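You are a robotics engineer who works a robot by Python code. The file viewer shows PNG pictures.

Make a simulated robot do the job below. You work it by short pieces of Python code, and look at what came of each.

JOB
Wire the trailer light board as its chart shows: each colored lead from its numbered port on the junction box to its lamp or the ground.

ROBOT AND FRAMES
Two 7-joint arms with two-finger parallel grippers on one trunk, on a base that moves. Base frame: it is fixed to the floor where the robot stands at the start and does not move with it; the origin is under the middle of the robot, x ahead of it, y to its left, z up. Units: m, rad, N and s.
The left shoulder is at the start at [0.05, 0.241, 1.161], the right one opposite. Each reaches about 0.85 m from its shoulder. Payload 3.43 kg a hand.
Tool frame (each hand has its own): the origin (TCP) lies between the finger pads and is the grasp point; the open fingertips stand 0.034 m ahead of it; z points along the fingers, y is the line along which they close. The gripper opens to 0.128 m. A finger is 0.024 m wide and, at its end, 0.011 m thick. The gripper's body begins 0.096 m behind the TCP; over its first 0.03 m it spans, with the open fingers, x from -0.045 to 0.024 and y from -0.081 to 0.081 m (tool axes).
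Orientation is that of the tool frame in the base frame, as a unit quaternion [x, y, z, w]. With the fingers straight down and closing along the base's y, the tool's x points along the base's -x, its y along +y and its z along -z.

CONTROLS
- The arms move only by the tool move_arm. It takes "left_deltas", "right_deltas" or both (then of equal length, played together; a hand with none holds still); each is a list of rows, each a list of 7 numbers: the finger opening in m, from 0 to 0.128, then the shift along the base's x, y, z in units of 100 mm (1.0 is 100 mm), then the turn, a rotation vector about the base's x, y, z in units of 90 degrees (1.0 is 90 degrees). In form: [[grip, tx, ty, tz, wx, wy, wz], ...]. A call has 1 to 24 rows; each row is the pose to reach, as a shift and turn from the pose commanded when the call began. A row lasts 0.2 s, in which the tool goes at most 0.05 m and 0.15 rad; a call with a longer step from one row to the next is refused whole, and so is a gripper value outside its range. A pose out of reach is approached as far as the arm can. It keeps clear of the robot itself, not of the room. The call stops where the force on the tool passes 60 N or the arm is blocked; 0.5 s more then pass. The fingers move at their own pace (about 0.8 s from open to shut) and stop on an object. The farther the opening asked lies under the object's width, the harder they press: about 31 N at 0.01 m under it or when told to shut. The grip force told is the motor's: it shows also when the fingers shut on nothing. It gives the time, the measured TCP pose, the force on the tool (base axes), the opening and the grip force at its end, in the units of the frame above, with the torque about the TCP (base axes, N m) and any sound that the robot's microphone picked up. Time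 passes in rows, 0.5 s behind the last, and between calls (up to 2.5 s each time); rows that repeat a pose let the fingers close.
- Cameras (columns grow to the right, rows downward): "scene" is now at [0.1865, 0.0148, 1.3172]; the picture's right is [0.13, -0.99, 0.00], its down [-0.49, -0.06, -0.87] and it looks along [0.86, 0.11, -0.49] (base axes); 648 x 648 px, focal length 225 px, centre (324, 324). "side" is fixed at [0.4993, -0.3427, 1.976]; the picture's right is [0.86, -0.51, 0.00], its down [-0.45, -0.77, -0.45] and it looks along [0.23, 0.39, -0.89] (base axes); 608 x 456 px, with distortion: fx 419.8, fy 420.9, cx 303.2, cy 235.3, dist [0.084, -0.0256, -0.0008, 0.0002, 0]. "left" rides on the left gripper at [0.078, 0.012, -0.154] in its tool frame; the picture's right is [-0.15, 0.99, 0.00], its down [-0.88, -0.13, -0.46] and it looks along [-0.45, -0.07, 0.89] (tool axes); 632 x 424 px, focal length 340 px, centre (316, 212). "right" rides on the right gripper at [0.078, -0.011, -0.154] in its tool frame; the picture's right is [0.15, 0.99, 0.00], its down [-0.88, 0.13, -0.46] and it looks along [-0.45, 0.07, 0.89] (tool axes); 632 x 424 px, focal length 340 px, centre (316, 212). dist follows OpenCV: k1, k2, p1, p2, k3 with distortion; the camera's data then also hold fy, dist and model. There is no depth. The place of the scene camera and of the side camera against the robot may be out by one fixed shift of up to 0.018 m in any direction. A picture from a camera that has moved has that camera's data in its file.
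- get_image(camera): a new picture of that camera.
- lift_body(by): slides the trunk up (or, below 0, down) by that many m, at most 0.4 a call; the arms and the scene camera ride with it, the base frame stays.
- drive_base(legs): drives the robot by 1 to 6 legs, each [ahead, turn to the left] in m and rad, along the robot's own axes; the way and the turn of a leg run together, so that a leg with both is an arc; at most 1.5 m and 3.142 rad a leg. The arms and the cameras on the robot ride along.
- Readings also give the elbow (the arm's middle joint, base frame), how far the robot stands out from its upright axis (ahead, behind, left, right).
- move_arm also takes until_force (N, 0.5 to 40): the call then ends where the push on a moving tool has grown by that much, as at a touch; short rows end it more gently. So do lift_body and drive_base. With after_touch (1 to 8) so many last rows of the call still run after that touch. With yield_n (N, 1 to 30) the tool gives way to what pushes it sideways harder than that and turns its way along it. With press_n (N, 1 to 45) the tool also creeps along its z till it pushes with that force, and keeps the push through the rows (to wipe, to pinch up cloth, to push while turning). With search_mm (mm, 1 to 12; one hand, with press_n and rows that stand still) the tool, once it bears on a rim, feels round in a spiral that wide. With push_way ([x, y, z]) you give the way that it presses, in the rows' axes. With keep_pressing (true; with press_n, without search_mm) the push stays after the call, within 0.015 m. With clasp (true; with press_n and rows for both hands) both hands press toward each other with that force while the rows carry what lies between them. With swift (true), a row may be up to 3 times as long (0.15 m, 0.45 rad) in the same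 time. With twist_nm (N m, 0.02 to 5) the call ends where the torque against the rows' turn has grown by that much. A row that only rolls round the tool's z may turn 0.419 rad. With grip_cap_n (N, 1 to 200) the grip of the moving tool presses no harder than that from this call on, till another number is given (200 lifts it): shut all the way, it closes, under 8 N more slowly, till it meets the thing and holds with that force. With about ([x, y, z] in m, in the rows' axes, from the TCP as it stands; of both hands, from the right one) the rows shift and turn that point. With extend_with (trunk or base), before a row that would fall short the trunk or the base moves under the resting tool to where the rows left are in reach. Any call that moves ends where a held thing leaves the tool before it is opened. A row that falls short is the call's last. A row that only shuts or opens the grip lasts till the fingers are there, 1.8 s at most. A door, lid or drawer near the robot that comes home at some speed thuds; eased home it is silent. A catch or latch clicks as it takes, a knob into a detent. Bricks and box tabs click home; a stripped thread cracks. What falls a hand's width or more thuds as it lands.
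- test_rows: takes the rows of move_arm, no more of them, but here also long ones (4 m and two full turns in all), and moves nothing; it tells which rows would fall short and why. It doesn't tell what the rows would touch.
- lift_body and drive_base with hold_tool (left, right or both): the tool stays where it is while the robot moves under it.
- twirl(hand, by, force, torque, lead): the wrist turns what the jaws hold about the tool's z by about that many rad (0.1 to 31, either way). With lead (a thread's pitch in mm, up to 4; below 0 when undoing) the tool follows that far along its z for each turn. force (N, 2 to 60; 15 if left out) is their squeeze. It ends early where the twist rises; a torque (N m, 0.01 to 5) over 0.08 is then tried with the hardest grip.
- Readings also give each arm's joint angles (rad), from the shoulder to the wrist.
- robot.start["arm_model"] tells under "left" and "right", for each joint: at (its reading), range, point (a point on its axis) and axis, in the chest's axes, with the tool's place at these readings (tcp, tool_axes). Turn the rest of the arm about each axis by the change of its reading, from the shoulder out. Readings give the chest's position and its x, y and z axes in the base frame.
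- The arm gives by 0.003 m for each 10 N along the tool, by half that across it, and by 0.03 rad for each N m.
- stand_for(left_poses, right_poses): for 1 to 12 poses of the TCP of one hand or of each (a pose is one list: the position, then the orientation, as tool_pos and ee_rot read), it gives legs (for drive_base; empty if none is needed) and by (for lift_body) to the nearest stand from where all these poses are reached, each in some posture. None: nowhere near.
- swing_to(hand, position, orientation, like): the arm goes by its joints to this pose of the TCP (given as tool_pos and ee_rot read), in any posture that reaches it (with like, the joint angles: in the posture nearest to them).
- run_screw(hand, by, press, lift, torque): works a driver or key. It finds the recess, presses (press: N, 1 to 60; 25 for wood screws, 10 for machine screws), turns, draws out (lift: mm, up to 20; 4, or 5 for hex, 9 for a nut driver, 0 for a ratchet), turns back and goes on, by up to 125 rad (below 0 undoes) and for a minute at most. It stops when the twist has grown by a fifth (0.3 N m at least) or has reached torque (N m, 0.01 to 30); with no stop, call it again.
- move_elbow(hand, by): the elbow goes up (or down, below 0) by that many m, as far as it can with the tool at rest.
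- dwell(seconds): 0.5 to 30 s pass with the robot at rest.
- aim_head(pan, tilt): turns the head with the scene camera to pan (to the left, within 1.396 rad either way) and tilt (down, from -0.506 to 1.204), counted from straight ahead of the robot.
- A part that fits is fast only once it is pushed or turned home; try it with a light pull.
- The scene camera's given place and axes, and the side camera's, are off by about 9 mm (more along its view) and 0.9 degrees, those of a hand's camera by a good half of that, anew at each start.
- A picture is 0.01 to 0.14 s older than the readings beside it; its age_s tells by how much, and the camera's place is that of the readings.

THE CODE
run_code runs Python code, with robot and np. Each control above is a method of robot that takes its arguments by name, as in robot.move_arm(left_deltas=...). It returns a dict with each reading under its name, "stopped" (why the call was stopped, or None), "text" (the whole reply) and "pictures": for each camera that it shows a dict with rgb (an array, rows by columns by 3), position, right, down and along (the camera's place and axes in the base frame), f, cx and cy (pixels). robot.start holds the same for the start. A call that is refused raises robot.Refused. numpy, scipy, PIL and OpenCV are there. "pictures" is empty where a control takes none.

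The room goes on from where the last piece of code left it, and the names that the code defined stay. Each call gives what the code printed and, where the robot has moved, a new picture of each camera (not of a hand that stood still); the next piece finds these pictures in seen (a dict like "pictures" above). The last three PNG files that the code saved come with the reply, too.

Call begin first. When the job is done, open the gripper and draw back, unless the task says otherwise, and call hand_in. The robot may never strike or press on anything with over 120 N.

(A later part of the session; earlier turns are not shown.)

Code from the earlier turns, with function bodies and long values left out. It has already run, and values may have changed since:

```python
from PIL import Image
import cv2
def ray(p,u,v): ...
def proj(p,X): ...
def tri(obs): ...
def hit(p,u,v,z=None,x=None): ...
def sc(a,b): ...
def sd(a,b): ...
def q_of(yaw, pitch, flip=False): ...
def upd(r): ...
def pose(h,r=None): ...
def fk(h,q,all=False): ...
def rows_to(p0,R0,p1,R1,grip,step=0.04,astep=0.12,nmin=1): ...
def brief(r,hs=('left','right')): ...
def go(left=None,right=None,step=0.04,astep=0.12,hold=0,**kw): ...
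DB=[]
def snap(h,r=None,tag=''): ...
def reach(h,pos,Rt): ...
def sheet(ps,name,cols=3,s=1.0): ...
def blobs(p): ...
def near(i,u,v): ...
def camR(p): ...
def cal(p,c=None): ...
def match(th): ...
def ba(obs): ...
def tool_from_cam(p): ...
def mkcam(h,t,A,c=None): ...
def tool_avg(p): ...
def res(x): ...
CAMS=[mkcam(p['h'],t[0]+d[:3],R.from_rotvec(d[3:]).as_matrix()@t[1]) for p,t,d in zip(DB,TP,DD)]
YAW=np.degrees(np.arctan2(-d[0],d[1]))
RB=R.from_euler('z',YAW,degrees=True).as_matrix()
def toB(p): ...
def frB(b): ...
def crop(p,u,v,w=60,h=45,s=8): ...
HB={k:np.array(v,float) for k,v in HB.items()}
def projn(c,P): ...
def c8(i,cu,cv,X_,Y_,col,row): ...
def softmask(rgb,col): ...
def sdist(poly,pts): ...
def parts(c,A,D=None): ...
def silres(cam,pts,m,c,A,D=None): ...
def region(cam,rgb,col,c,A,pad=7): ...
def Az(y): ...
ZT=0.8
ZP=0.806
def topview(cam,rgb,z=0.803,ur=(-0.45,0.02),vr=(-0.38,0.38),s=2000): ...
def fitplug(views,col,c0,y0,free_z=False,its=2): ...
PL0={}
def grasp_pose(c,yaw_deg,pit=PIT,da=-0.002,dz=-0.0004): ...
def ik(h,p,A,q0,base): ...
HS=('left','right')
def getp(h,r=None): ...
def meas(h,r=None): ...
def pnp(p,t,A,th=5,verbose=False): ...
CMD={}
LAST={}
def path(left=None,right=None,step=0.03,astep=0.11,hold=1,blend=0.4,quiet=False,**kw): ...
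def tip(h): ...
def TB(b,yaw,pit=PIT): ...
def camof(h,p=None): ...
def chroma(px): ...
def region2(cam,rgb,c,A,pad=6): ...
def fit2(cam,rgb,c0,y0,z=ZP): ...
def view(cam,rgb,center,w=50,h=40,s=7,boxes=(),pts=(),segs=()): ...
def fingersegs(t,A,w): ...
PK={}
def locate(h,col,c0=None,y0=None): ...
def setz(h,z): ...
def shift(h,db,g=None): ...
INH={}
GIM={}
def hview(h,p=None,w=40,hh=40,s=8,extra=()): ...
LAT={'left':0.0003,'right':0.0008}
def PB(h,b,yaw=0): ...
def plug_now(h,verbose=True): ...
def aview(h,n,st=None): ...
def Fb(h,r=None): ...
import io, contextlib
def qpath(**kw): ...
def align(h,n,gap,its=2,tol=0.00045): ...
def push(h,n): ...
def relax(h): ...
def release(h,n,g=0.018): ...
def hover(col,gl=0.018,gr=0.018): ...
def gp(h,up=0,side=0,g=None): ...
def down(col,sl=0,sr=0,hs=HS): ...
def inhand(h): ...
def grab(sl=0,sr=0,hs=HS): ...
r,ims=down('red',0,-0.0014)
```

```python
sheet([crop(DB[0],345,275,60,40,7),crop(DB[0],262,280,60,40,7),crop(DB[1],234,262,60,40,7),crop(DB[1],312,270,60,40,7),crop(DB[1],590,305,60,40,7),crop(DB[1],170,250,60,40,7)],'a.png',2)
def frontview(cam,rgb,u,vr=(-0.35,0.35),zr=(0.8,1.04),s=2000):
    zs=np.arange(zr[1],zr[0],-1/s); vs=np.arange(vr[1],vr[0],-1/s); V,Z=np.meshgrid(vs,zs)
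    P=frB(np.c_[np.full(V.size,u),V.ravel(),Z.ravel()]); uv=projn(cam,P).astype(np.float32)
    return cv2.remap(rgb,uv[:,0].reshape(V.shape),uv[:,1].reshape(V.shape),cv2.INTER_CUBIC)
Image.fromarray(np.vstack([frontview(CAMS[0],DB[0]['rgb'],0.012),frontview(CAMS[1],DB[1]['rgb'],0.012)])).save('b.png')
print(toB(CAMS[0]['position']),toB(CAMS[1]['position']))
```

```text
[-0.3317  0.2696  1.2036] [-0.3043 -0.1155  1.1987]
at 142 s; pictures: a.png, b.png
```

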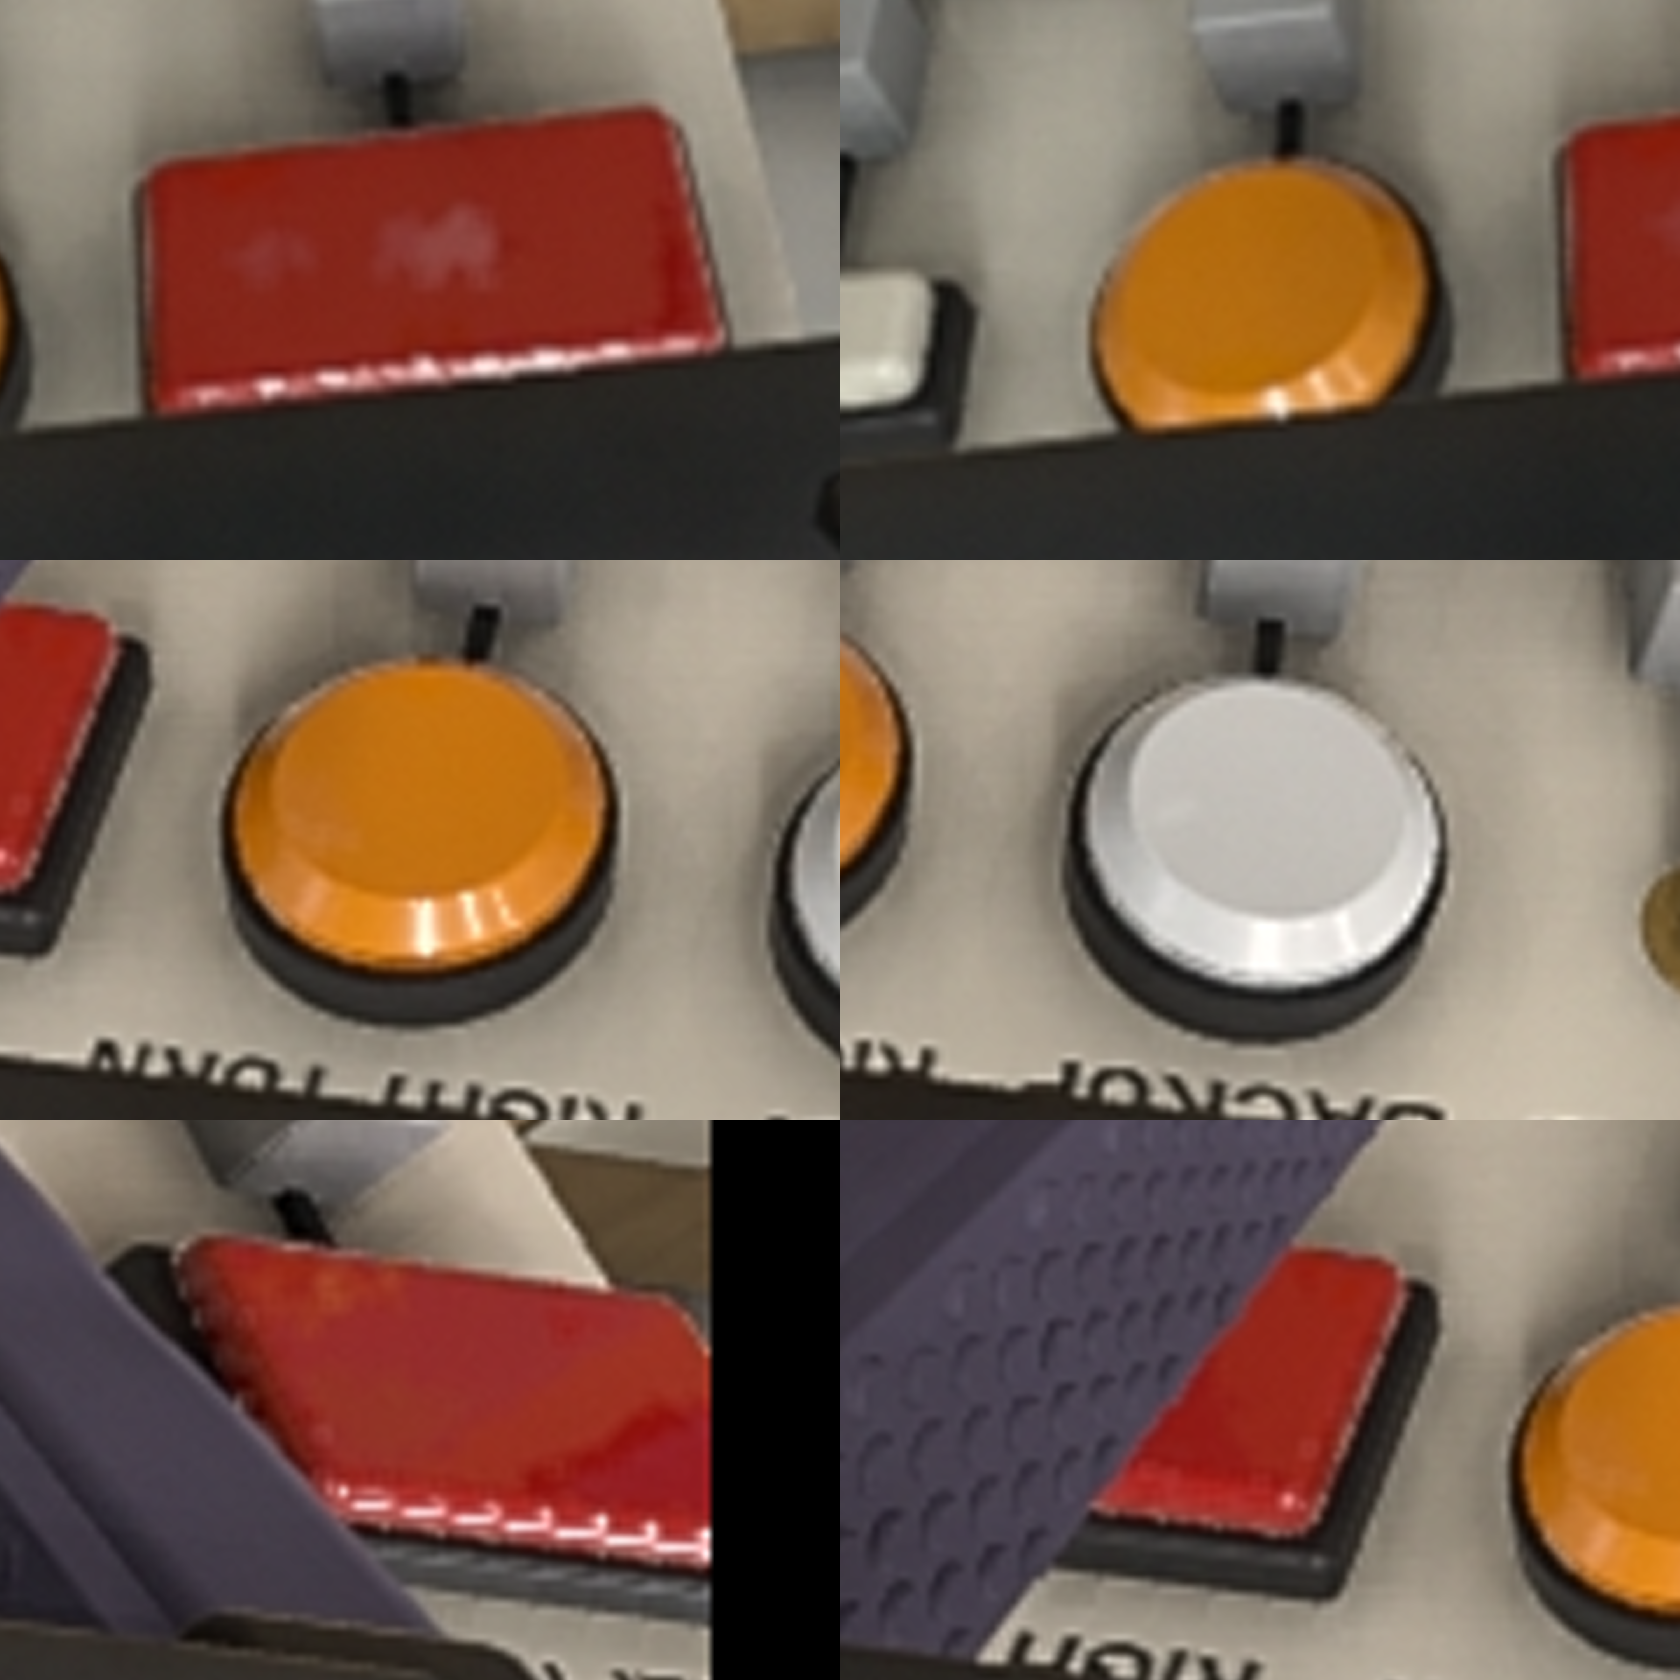

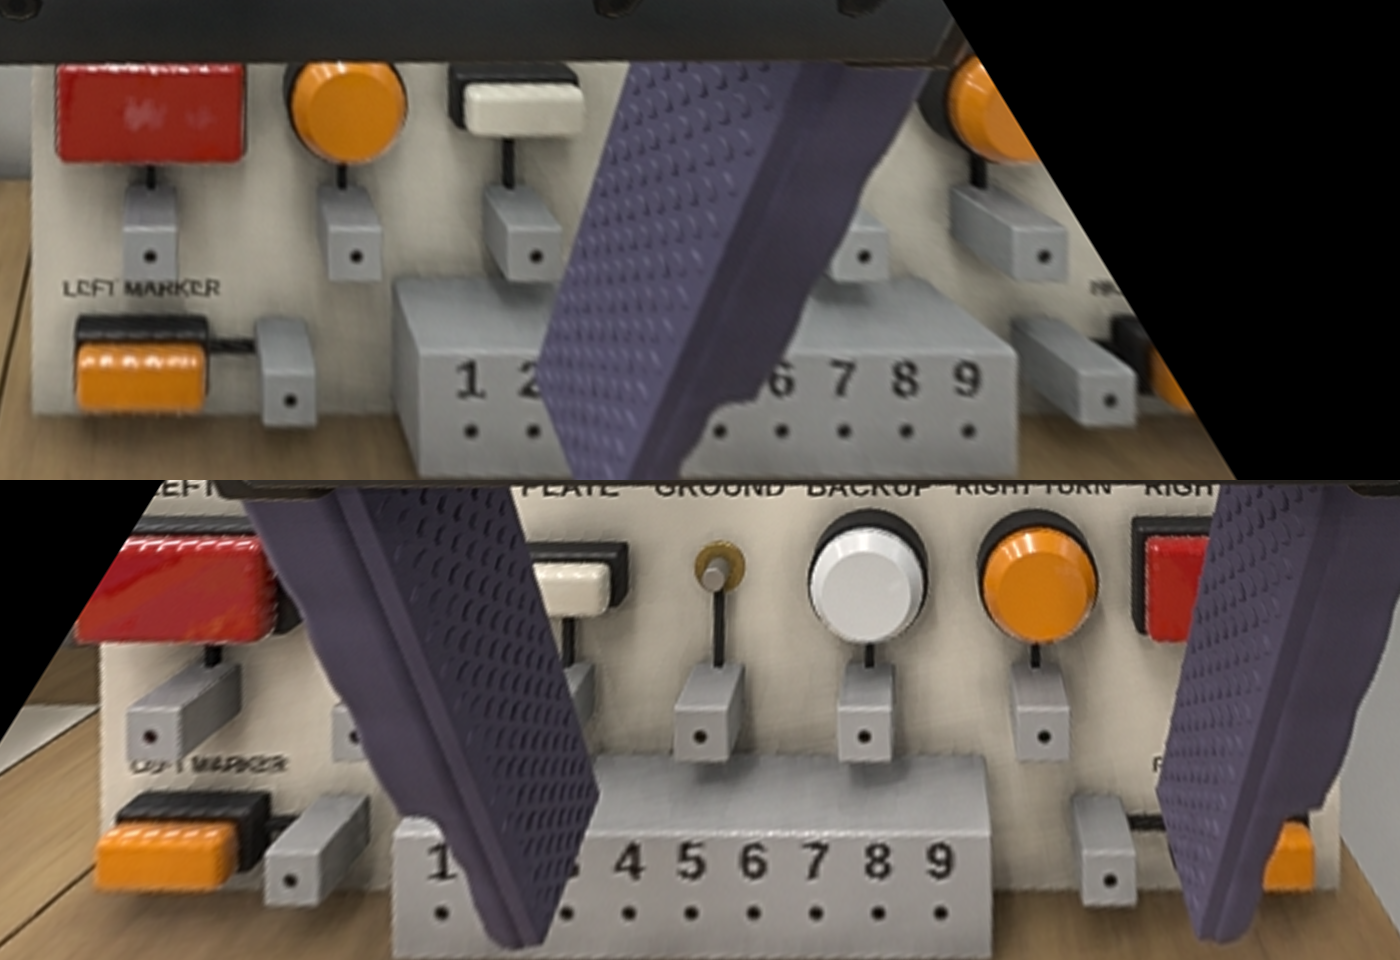

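```python
PIT=77
def grasp_pose(c,yaw_deg,da=-0.0018):
    Rt=q_of(yaw_deg,PIT); a=np.array([np.cos(np.radians(yaw_deg)),np.sin(np.radians(yaw_deg)),0])
    T=np.array(c)+a*da+[0,0,-0.006+0.012*np.cos(np.radians(PIT))]   # lowest corner just on the bench
    return T-0.034*Rt.as_matrix()[:,2],Rt
def TB(b,yaw,pit=None):
    Rt=q_of(YAW+yaw,pit or PIT); return frB(b)-0.034*Rt.as_matrix()[:,2],Rt
_path=path
class Halt(Exception): pass
def path(*a,ok=False,**kw):
    r=_path(*a,**kw)
    if r['stopped'] and not ok: raise Halt(r['stopped'])
    return r
def qpath(**kw):
    b=io.StringIO()
    try:
        with contextlib.redirect_stdout(b): r=path(quiet=True,**kw)
    finally:
        out=[l for l in b.getvalue().split('\n') if l and not l.startswith('!! pose') and 'changed by as much' not in l]
        if out: print('   ',out)
    return r
TZ={}
def down(col,sl=0,sr=0,hs=HS):
    sd_={'left':sl,'right':sr}
    path(**{h:[gp(h,0.023,sd_[h])] for h in hs},hold=2,quiet=True)
    for h in hs: locate(h,col)
    path(**{h:[gp(h,0.006,sd_[h])] for h in hs},step=0.005,hold=1,until_force=4,quiet=True)
    ims=[]
    for h in hs:
        r=qpath(**{h:[gp(h,0.002,sd_[h])]},step=0.001,hold=0,until_force=3,ok=True)
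        if not r['stopped']: r=qpath(**{h:[gp(h,-0.004,sd_[h])]},step=0.0005,hold=0,until_force=2.5,ok=True)
        TZ[h]=tip(h)[2]-0.012*np.cos(np.radians(PIT)); print(' touch',h,bool(r['stopped']),'corner z %.1f'%(TZ[h]*1000),np.round(Fb(h),1))
    for h in hs:
        p=LAST[h]; t,A=tool_avg(p); cam=mkcam(h,t,A); c,y=PK[h]; c=c-(CMD[h][0]-t)*[1,1,0]
        ims.append(view(cam,p['rgb'],c,45,45,7,[(c,Az(y))]))
    return ims
def inhand(h):
    t,Rr=CMD[h]; A=Rr.as_matrix(); c,y=PK[h]
    t=t.copy(); low=(t+A@[0.012,0,0.034])[2]; t[2]+=0.6*(ZT+0.0002-low)      # the touch says: the corner is on the bench
    cl=A.T@(c-t); cl[1]=LAT[h]
    a=np.cross(A[:,1],[0,0,1]); a/=np.linalg.norm(a); Ap=np.c_[a,A[:,1],np.cross(a,A[:,1])]
    INH[h]=(cl,A.T@Ap); GIM[h]=LAST[h]; print(' in hand',h,cl*1000)
def grab(hs=HS):
    path(**{h:[shift(h,[0,0,0.0002],0.0)] for h in hs},hold=4,blend=0)
    for h in hs: inhand(h)
    ims=[hview(h,w=45,hh=45,s=7) for h in hs]
    path(**{h:[shift(h,[0,-0.002 if h=='left' else 0.002,0.006])] for h in hs},step=0.003,hold=6,quiet=True)
    path(**{h:[shift(h,[-0.003,-0.002 if h=='left' else 0.002,0.016])] for h in hs},step=0.01,hold=2)
    return ims+[hview(h,w=45,hh=45,s=7) for h in hs]
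path(left=[gp('left',0.04,0,0.018)],right=[gp('right',0.04,0,0.0168)],hold=2)
for h in HS: locate(h,'red')
sheet(down('red',0,-0.0008),'a.png',2)
```

```text
left t=142.9 tip(B)=[-175.2  295.6  843.6] F(B)=[-0.3 -0.5 -0.2] w=17.7 gf=0.0
 right t=142.9 tip(B)=[-185.2 -239.4  842.6] F(B)=[-0.2  0.   0.4] w=17.1 gf=0.0
 fit left red [-175.9  297.4  806. ] 88.5 0.119
 fit right red [-184.5 -241.1  806. ] -92.9 0.124
 fit left red [-175.9  296.8  806. ] 88.2 0.107
 fit right red [-184.2 -242.2  806. ] -92.7 0.136
 touch left True corner z 800.0 [-0.2 -0.5  0.1]
 touch right True corner z 800.8 [-0.3  0.4  0.5]
at 151 s; pictures: scene, right, left, side, a.png
```

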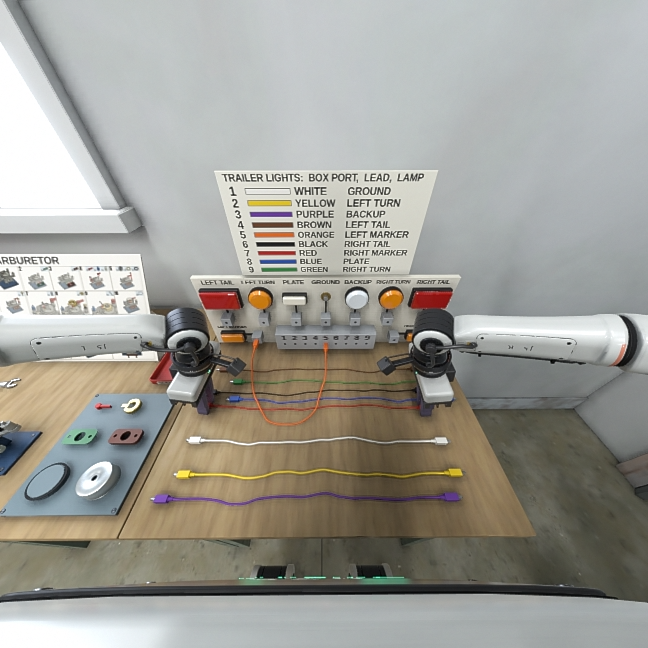

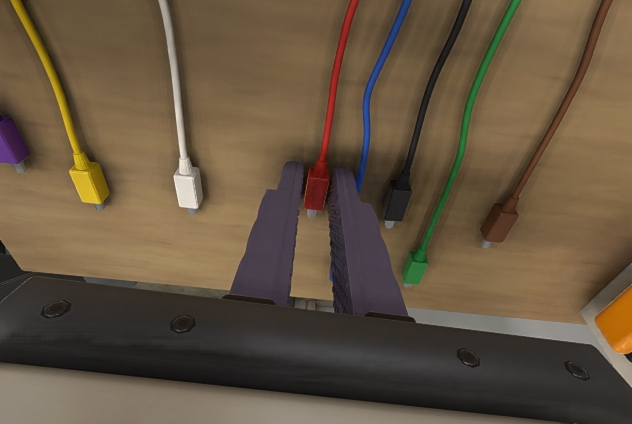

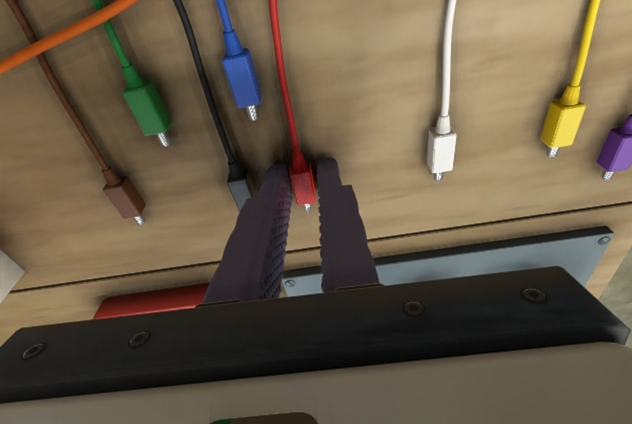

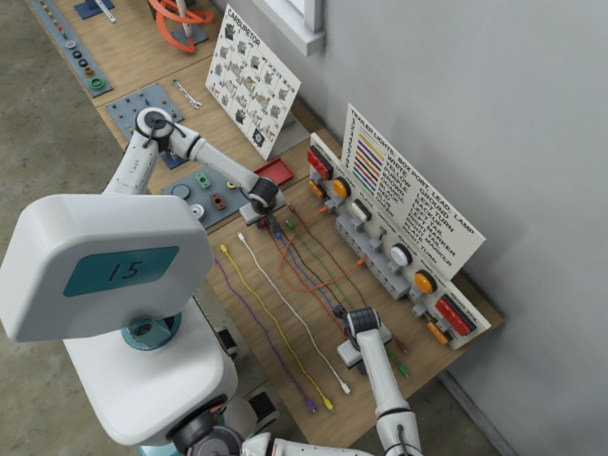

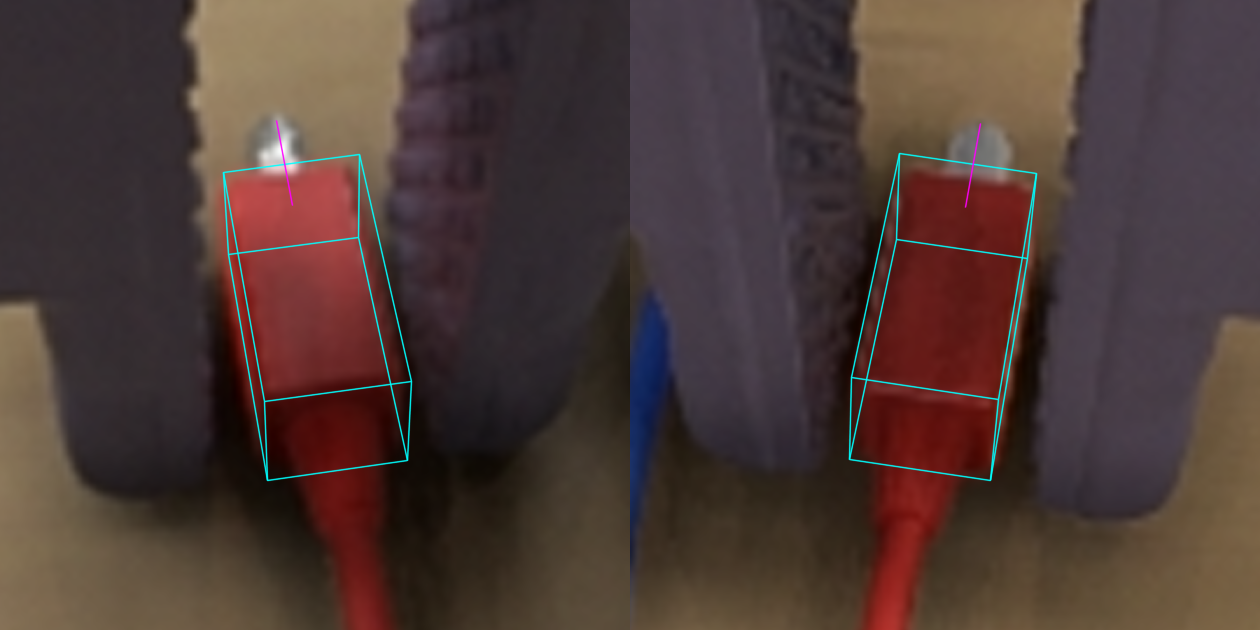

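```python
sheet(grab(),'a.png',2)
```

```text
left t=152.8 tip(B)=[-176.9  296.4  802.7] F(B)=[0.  0.6 0.4] w=10.9 gf=30.3
 right t=152.8 tip(B)=[-185.8 -239.   803.5] F(B)=[ 0.5 -0.7  0.7] w=10.8 gf=31.1
 in hand left [-1.7538  0.3    31.2372]
 in hand right [-3.3909  0.8    31.9808]
 left t=155.6 tip(B)=[-180.   292.2  824.4] F(B)=[-0.4  0.1  0. ] w=10.9 gf=30.9
 right t=155.6 tip(B)=[-189.8 -235.4  823.6] F(B)=[-0.  -0.4  0.4] w=10.8 gf=30.8
at 156 s; pictures: scene, right, left, side, a.png
```

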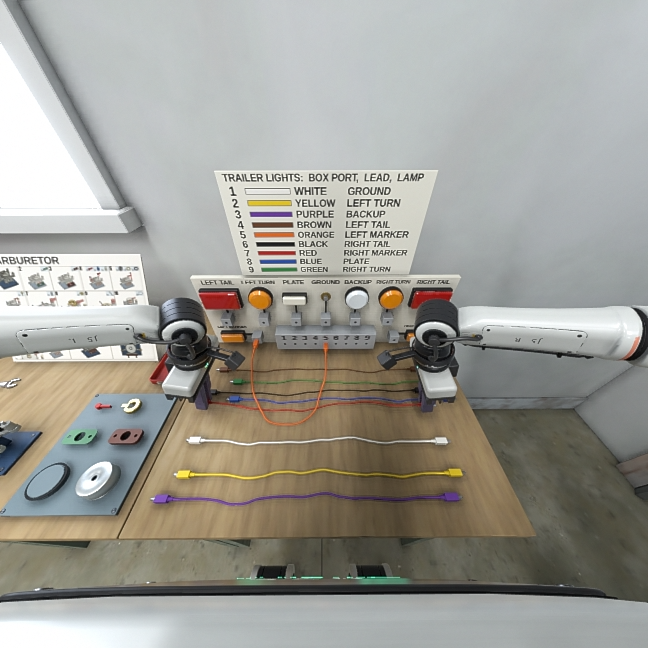

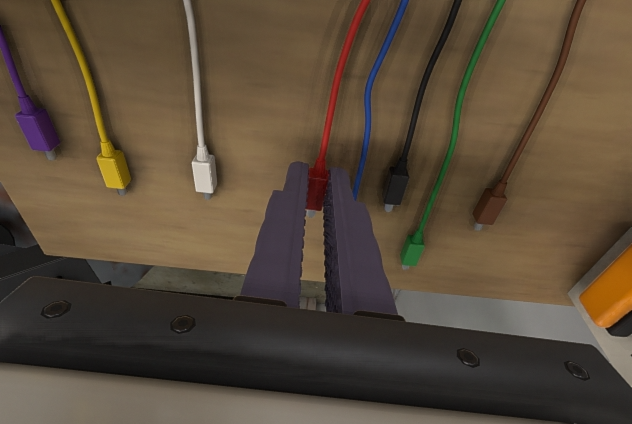

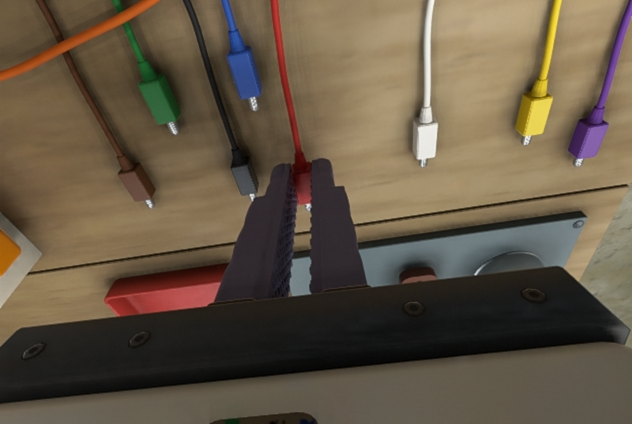

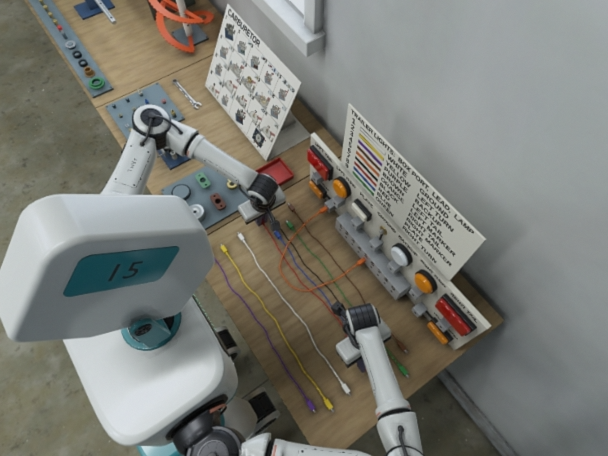

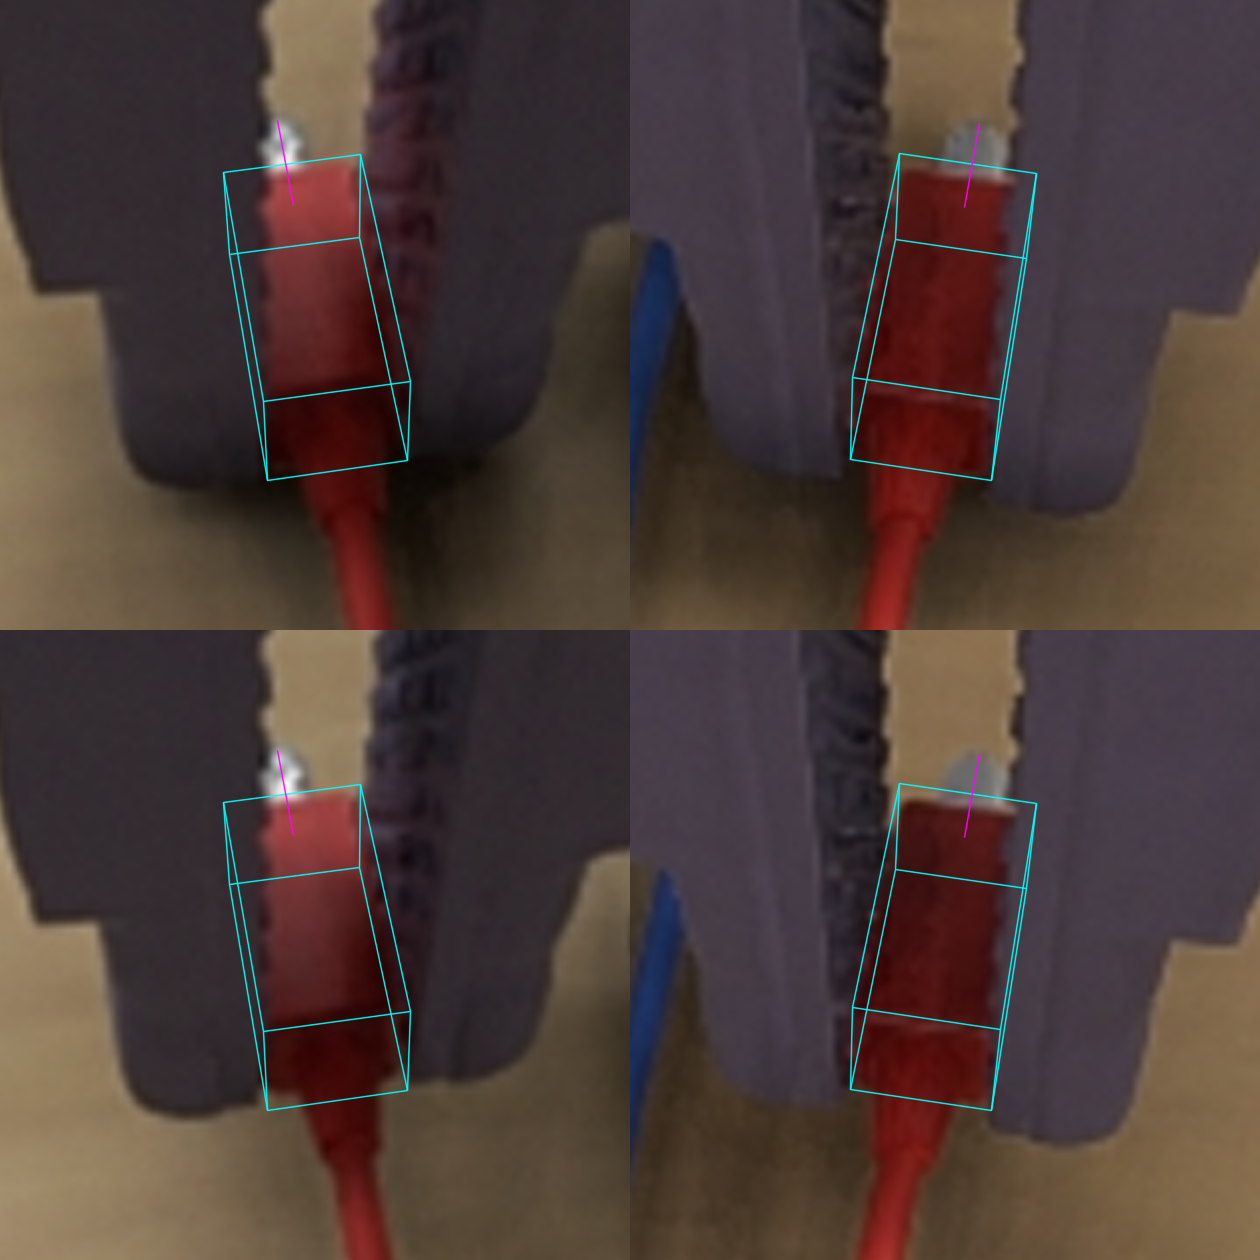

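```python
def tipB(h): return toB(CMD[h][0]+0.034*CMD[h][1].as_matrix()[:,2])
def pullout(pts,inw=0.004,**kw):
    W={}
    for h in HS:
        b=tipB(h); sgn=1 if h=='left' else -1
        W[h]=[shift(h,[u-b[0],-sgn*inw*(k+1),z-b[2]]) for k,(u,z) in enumerate(pts)]
    return path(**W,step=0.01,hold=2,until_force=7,**kw)
r=pullout([(-0.23,0.865),(-0.285,0.905)],0.003)
```

```text
left t=161.5 tip(B)=[-284.7  286.8  905.2] F(B)=[ 0.1 -0.5  0.4] w=10.8 gf=31.2
 right t=161.5 tip(B)=[-284.7 -229.4  905.5] F(B)=[-1.1  1.  -0.6] w=10.8 gf=31.3
at 162 s; pictures: scene, right, left, side
```

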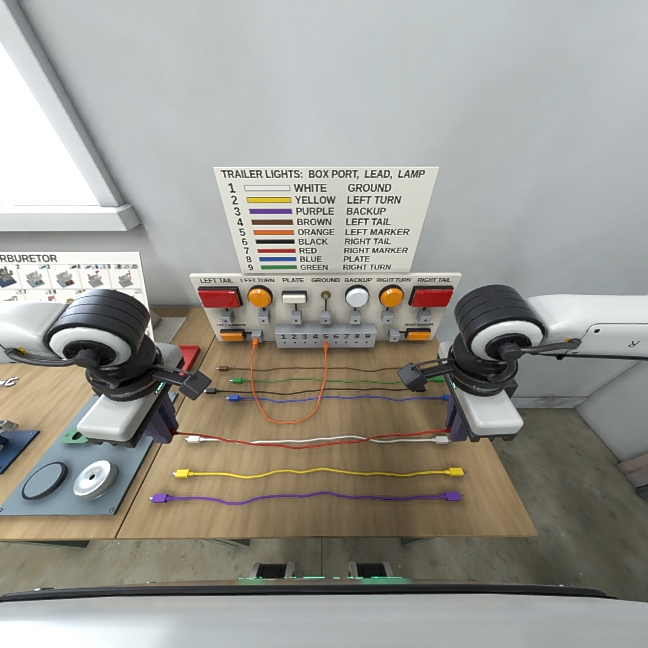

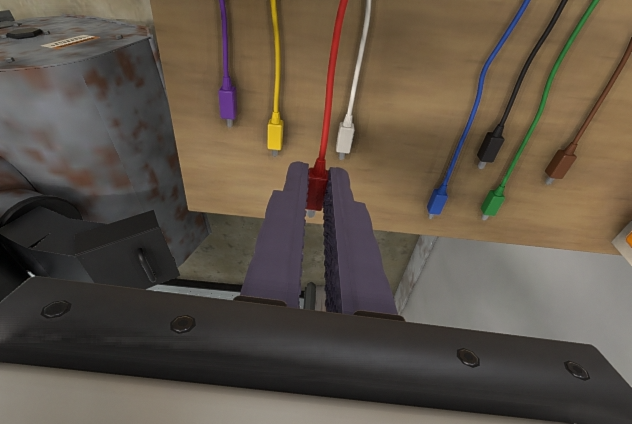

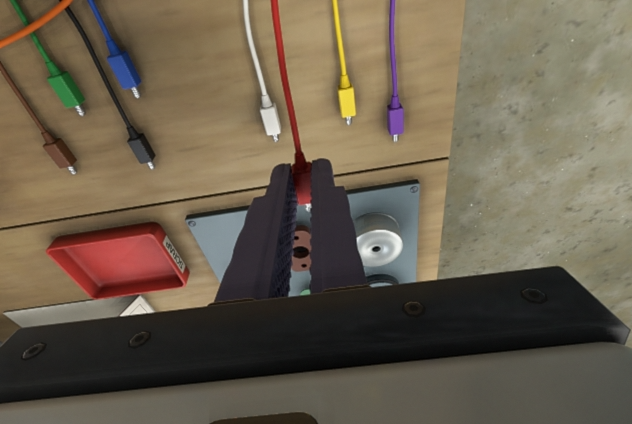

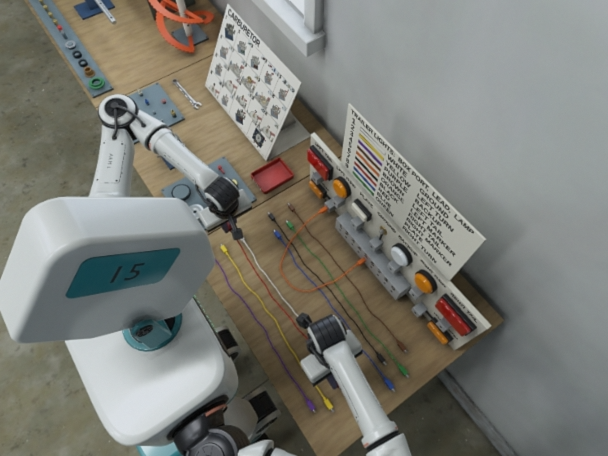

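```python
def carry(yl,yr,z=0.99):
    bl,br=tipB('left'),tipB('right')
    ml=(bl[1]+yl)/2; mr=(br[1]+yr)/2
    if ml-mr>0.45: d=(ml-mr-0.45)/2; ml-=d; mr+=d
    return path(left=[TB([bl[0]+0.01,bl[1]-0.012,z-0.03],85),TB([-0.21,ml,z+0.01],45),PB('left',[-0.11,yl,z])],
                right=[TB([br[0]+0.01,br[1]+0.012,z-0.03],-85),TB([-0.21,mr,z+0.01],-45),PB('right',[-0.11,yr,z])],hold=1)
def approach(h,n,wait=None):
    W={h:[PB(h,HB[n]+[-0.045,0,0.045]),PB(h,HB[n]+[-0.024,0,0.012])]}
    if wait is not None:
        o=[k for k in HS if k!=h][0]; W[o]=[PB(o,np.array(wait)+[-0.01,0,0.03]),PB(o,wait)]
    path(**W,step=0.02,hold=0,quiet=True)
    path(**{h:[PB(h,HB[n]+[-0.022,0,0])]},step=0.005,hold=2,until_force=5)
    return [aview(h,n),align(h,n,0.016)]
carry(-0.03,-0.29)
sheet(approach('left','7',[-0.05,-0.29,0.88]),'a.png',2)
```

```text
left t=165.6 tip(B)=[-123.   -30.8  985.8] F(B)=[-0.6  0.5  0.2] w=10.9 gf=31.4
 right t=165.6 tip(B)=[-124.3 -290.2  987.3] F(B)=[1.  0.7 0. ] w=10.8 gf=30.7
 left t=169.1 tip(B)=[-35.  -60.2 834.9] F(B)=[-0.2  0.3 -0.7] w=10.8 gf=31.8
  align 7 err mm [5.75 0.48 0.37] axis [ 1.     0.001 -0.002] 5
  align 7 err mm [0.25 0.22 0.09] axis [ 1.     0.001 -0.002] 5
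at 170 s; pictures: scene, right, left, side, a.png
```

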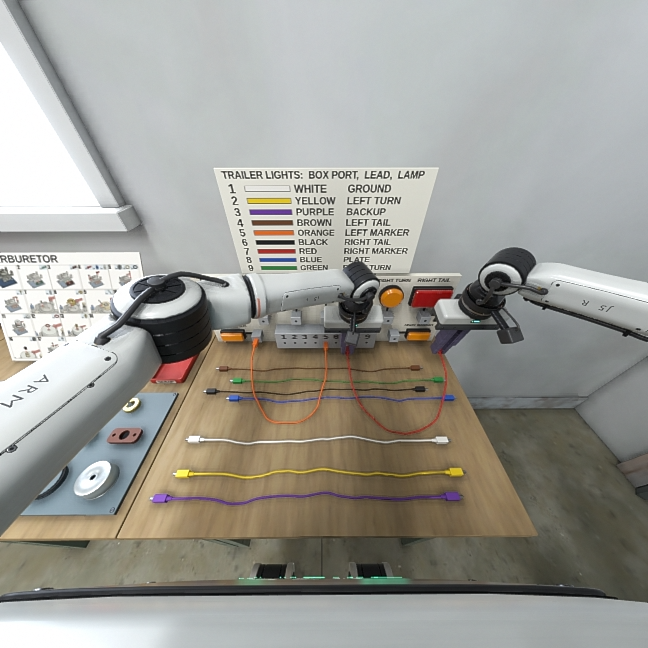

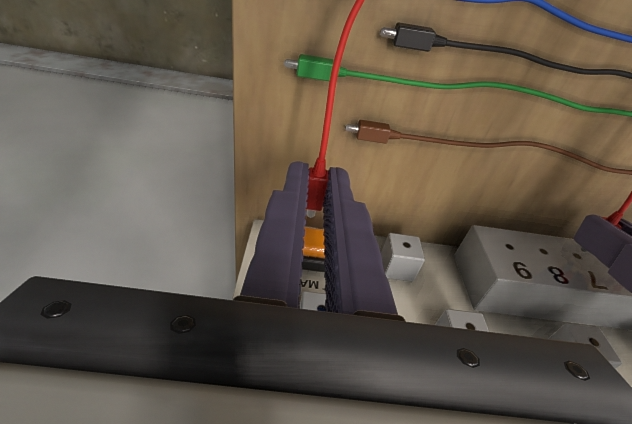

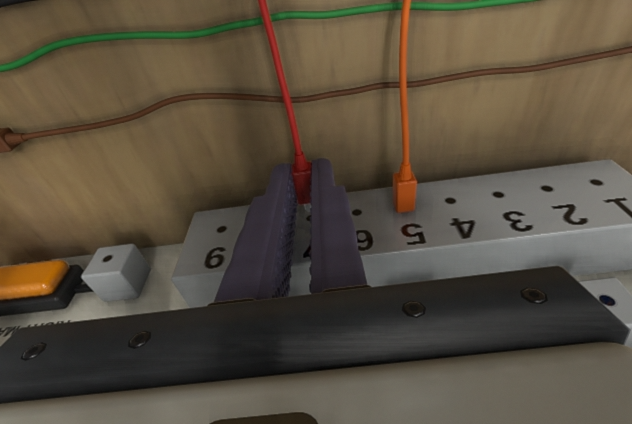

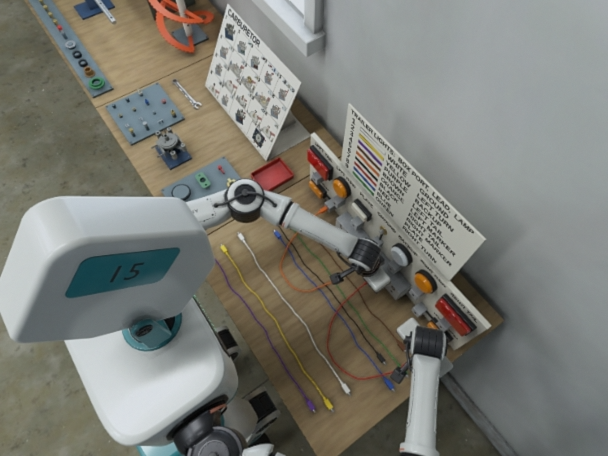

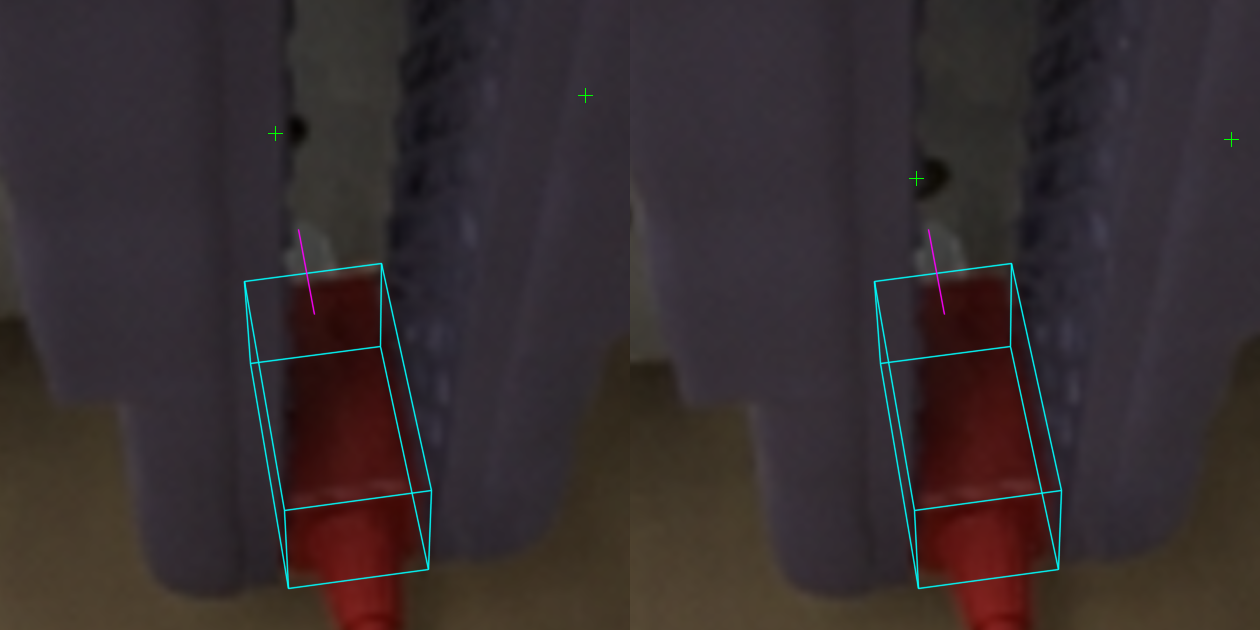

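```python
ok=push('left','7'); print('snap',ok)
ims=[aview('left','7')]
if ok:
    ims.append(release('left','7'))
    path(left=[TB([-0.10,0.08,0.96],0)])
    ims+=approach('right','RM')
sheet(ims,'a.png',2)
```

```text
[">> ['heard: snap']"]
    ([-12.8, 0.0, -0.1], [-0.2, 0.0, 0.2])
    ([-10.2, 0.0, -0.2], [0.0, 0.3, -0.4])
    ([-8.8, -0.1, -0.3], [-0.3, -0.3, 0.1])
    ([-7.4, -0.2, -0.3], [-2.8, 0.3, -0.2])
    ([-5.6, -0.2, -0.3], [-4.7, 0.2, -0.3])
    ([-5.1, -0.2, -0.3], [-6.2, 0.7, 0.1])
    ([-4.2, -0.2, -0.3], [-9.1, 1.2, -0.4])
    ([-3.6, -0.2, -0.3], [-10.7, 1.7, 0.3])
    ([0.0, -0.2, -0.4], [-8.2, 1.3, -0.4])
    ([0.4, -0.2, -0.4], [-10.6, 2.2, 0.5])
    ([0.4, -0.3, -0.3], [-14.9, 2.7, 0.6])
snap True
  pull test [ 1.5 -2.6 -1.8] [ 4.9 -2.4 -1.3] moved [-0.  0. -0.]
 left t=187.5 tip(B)=[-53.3 -59.5 895. ] F(B)=[-0.4 -0.4  0.5] w=17.7 gf=0.1
 left t=189.3 tip(B)=[-100.3   78.9  960.1] F(B)=[ 0.2  0.2 -0.8] w=17.7 gf=0.1
 right t=192.2 tip(B)=[ -24.7 -205.7  836.8] F(B)=[-0.2  0.1 -0.5] w=10.8 gf=31.0
  align RM err mm [ 5.8   0.56 -0.47] axis [ 1.     0.004 -0.002] 4
  align RM err mm [ 0.39  0.53 -0.27] axis [ 1.     0.004 -0.002] 4
  align RM err mm [-0.34 -0.18 -0.56] axis [ 1.     0.003 -0.002] 4
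at 194 s; pictures: scene, right, left, side, a.png
```

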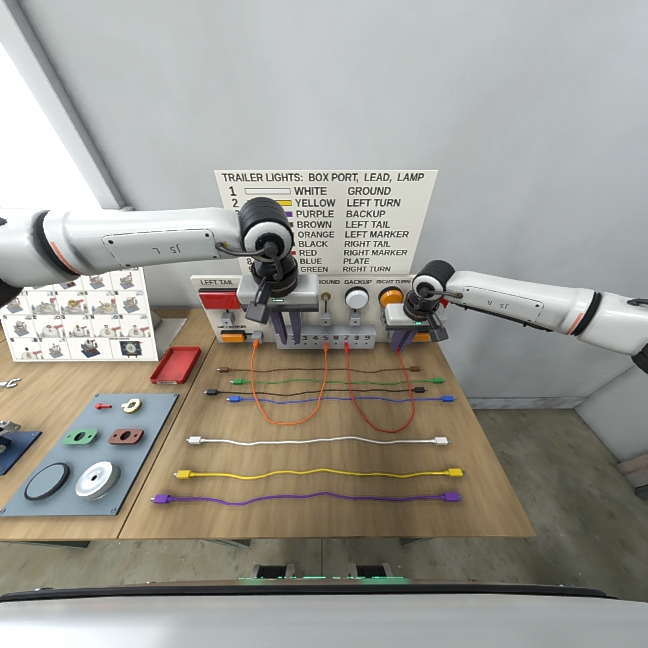

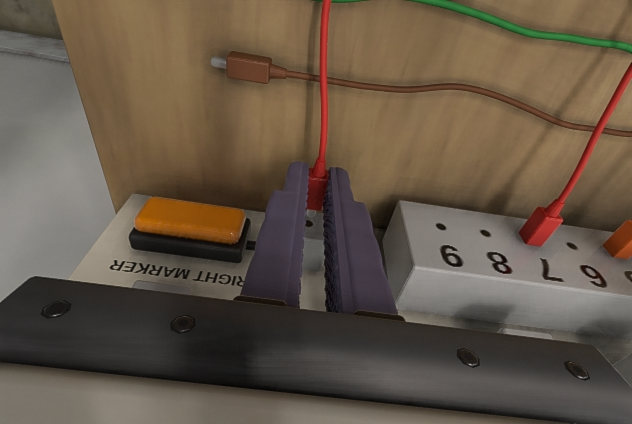

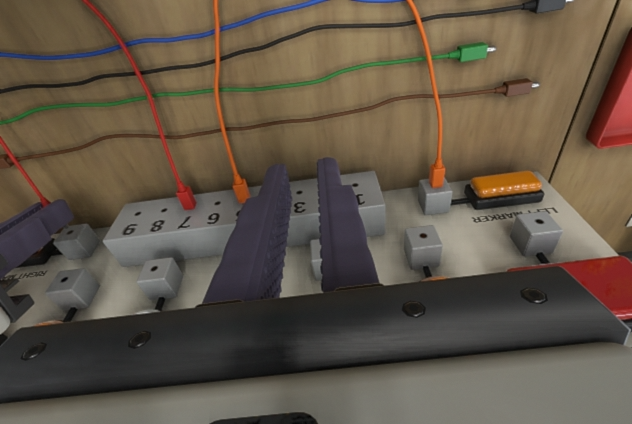

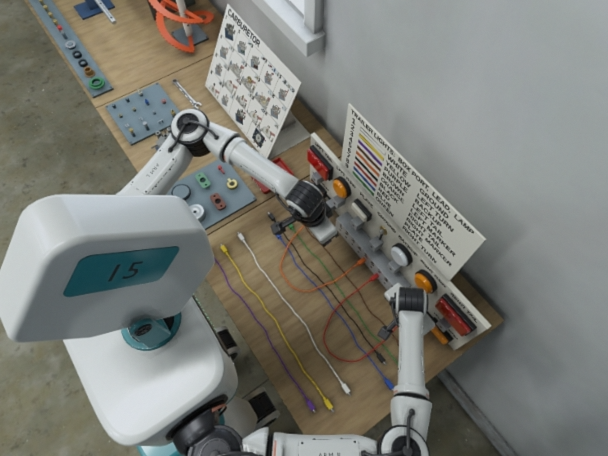

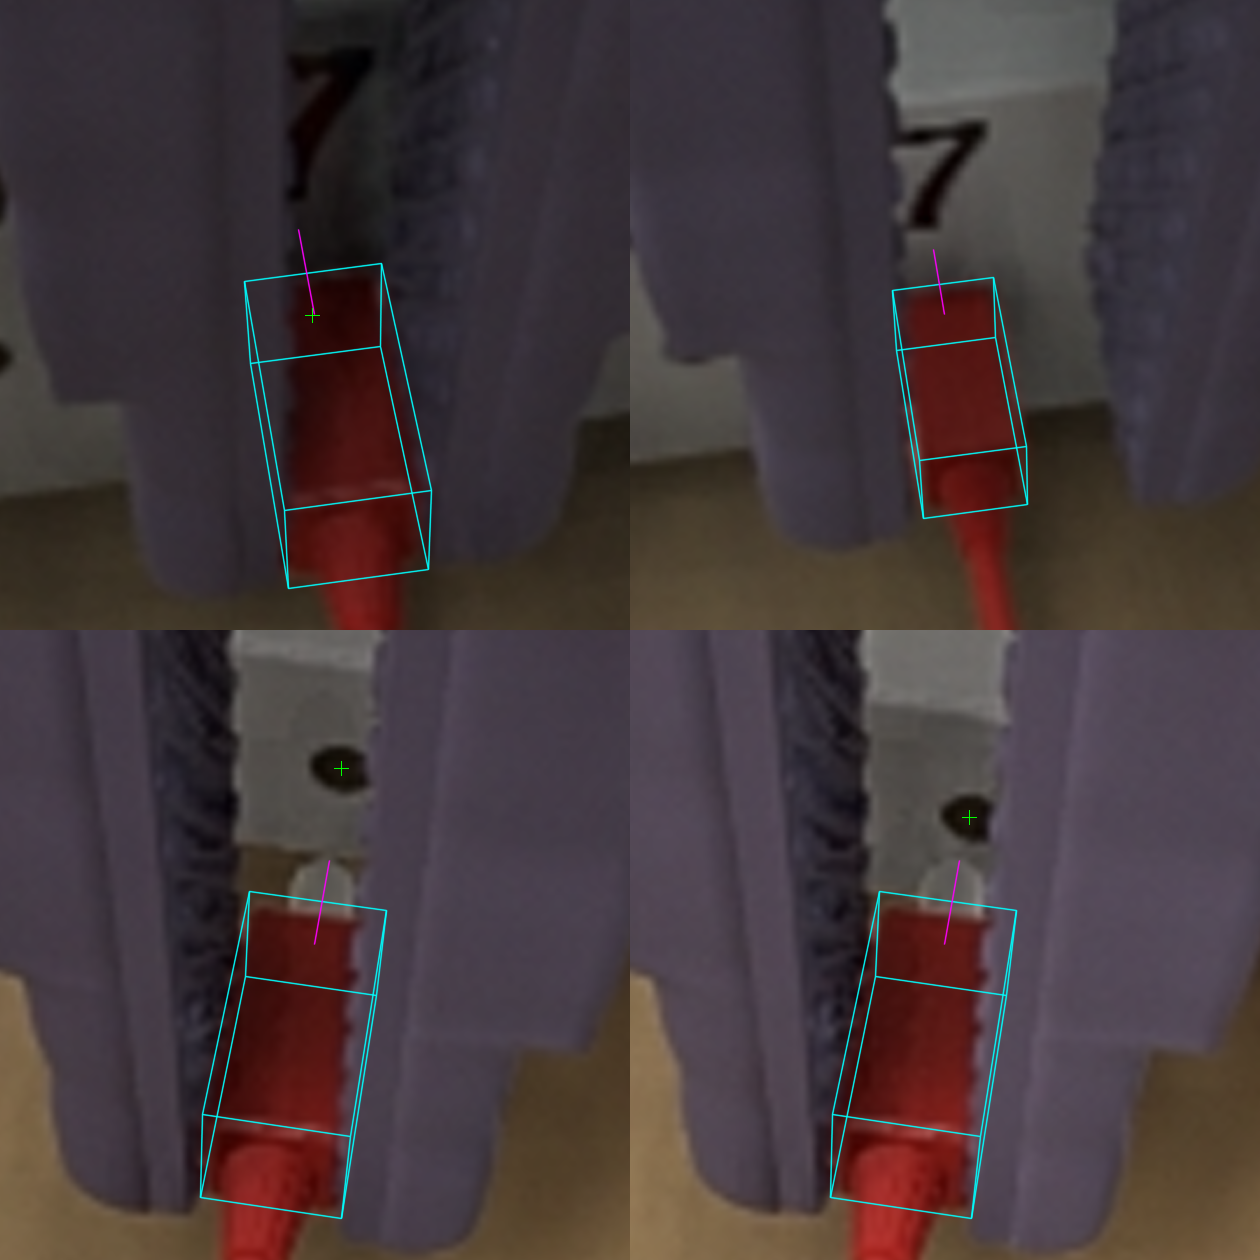

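```python
def release(h,n,g=0.018):
    relax(h); F0=Fb(h); f0=plug_now(h,False)[0]
    qpath(**{h:[shift(h,[-max(0,3.2-F0[0])*0.0005,0,0])]},hold=3,blend=0); F1=Fb(h); f1=plug_now(h,False)[0]
    print('  pull test',np.round(F0,1),np.round(F1,1),'moved',np.round((f1-f0)*1000,1))
    qpath(**{h:[shift(h,[(max(F1[0],0)+1)*0.0005,0,0])]},hold=2,blend=0)
    qpath(**{h:[shift(h,[0,0,0],g)]},hold=3,blend=0)
    path(**{h:[shift(h,[-0.008,0,0.025]),shift(h,[-0.04,0,0.06])]},step=0.012,hold=2)
    p=LAST[h]; t,A=tool_avg(p); t,A,u=pnp(p,t,A); cam=mkcam(h,t,A)
    return view(cam,p['rgb'],frB(HB[n]),45,45,7,[(frB(HB[n]-[0.012,0,0]),RB)])
ok=push('right','RM'); print('snap',ok)
ims=[aview('right','RM')]
if ok:
    ims.append(release('right','RM'))
    path(right=[TB([-0.13,-0.27,1.0],0)],left=[TB([-0.13,0.27,1.0],0)])
sheet(ims,'a.png',2)
```

```text
[">> ['heard: snap']"]
    ([-11.8, 0.4, -0.7], [0.3, 0.3, 0.1])
    ([-10.1, 0.5, -0.6], [0.3, 0.1, -0.2])
    ([-8.3, -0.1, -0.4], [-1.1, -0.9, 0.6])
    ([-6.5, -0.1, -0.3], [-3.0, -1.8, 0.6])
    ([-5.9, -0.1, -0.4], [-3.8, -0.7, 0.4])
    ([-4.7, -0.2, -0.2], [-6.2, -1.0, 1.4])
    ([-4.1, -0.0, -0.3], [-8.2, -0.7, 1.5])
    ([-1.2, -0.0, -0.3], [-8.7, -0.9, 1.2])
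    ([0.2, -0.2, -0.1], [-7.7, -1.5, 2.0])
    ([0.9, -0.1, -0.2], [-12.1, -1.7, 2.7])
snap True
  pull test [-0.1 -1.  -0.2] [ 4.2 -0.  -2.4] moved [ 0.  0. -0.]
 right t=210.1 tip(B)=[ -41.9 -205.4  896.5] F(B)=[-0.  -0.6  0. ] w=17.8 gf=0.0
 left t=212.2 tip(B)=[-129.4  270.1  999. ] F(B)=[0.2 0.4 0.2] w=17.7 gf=0.1
 right t=212.2 tip(B)=[-131.1 -270.1 1000.3] F(B)=[-0.5 -0.5 -0.2] w=17.8 gf=0.0
at 212 s; pictures: scene, right, left, side, a.png
```

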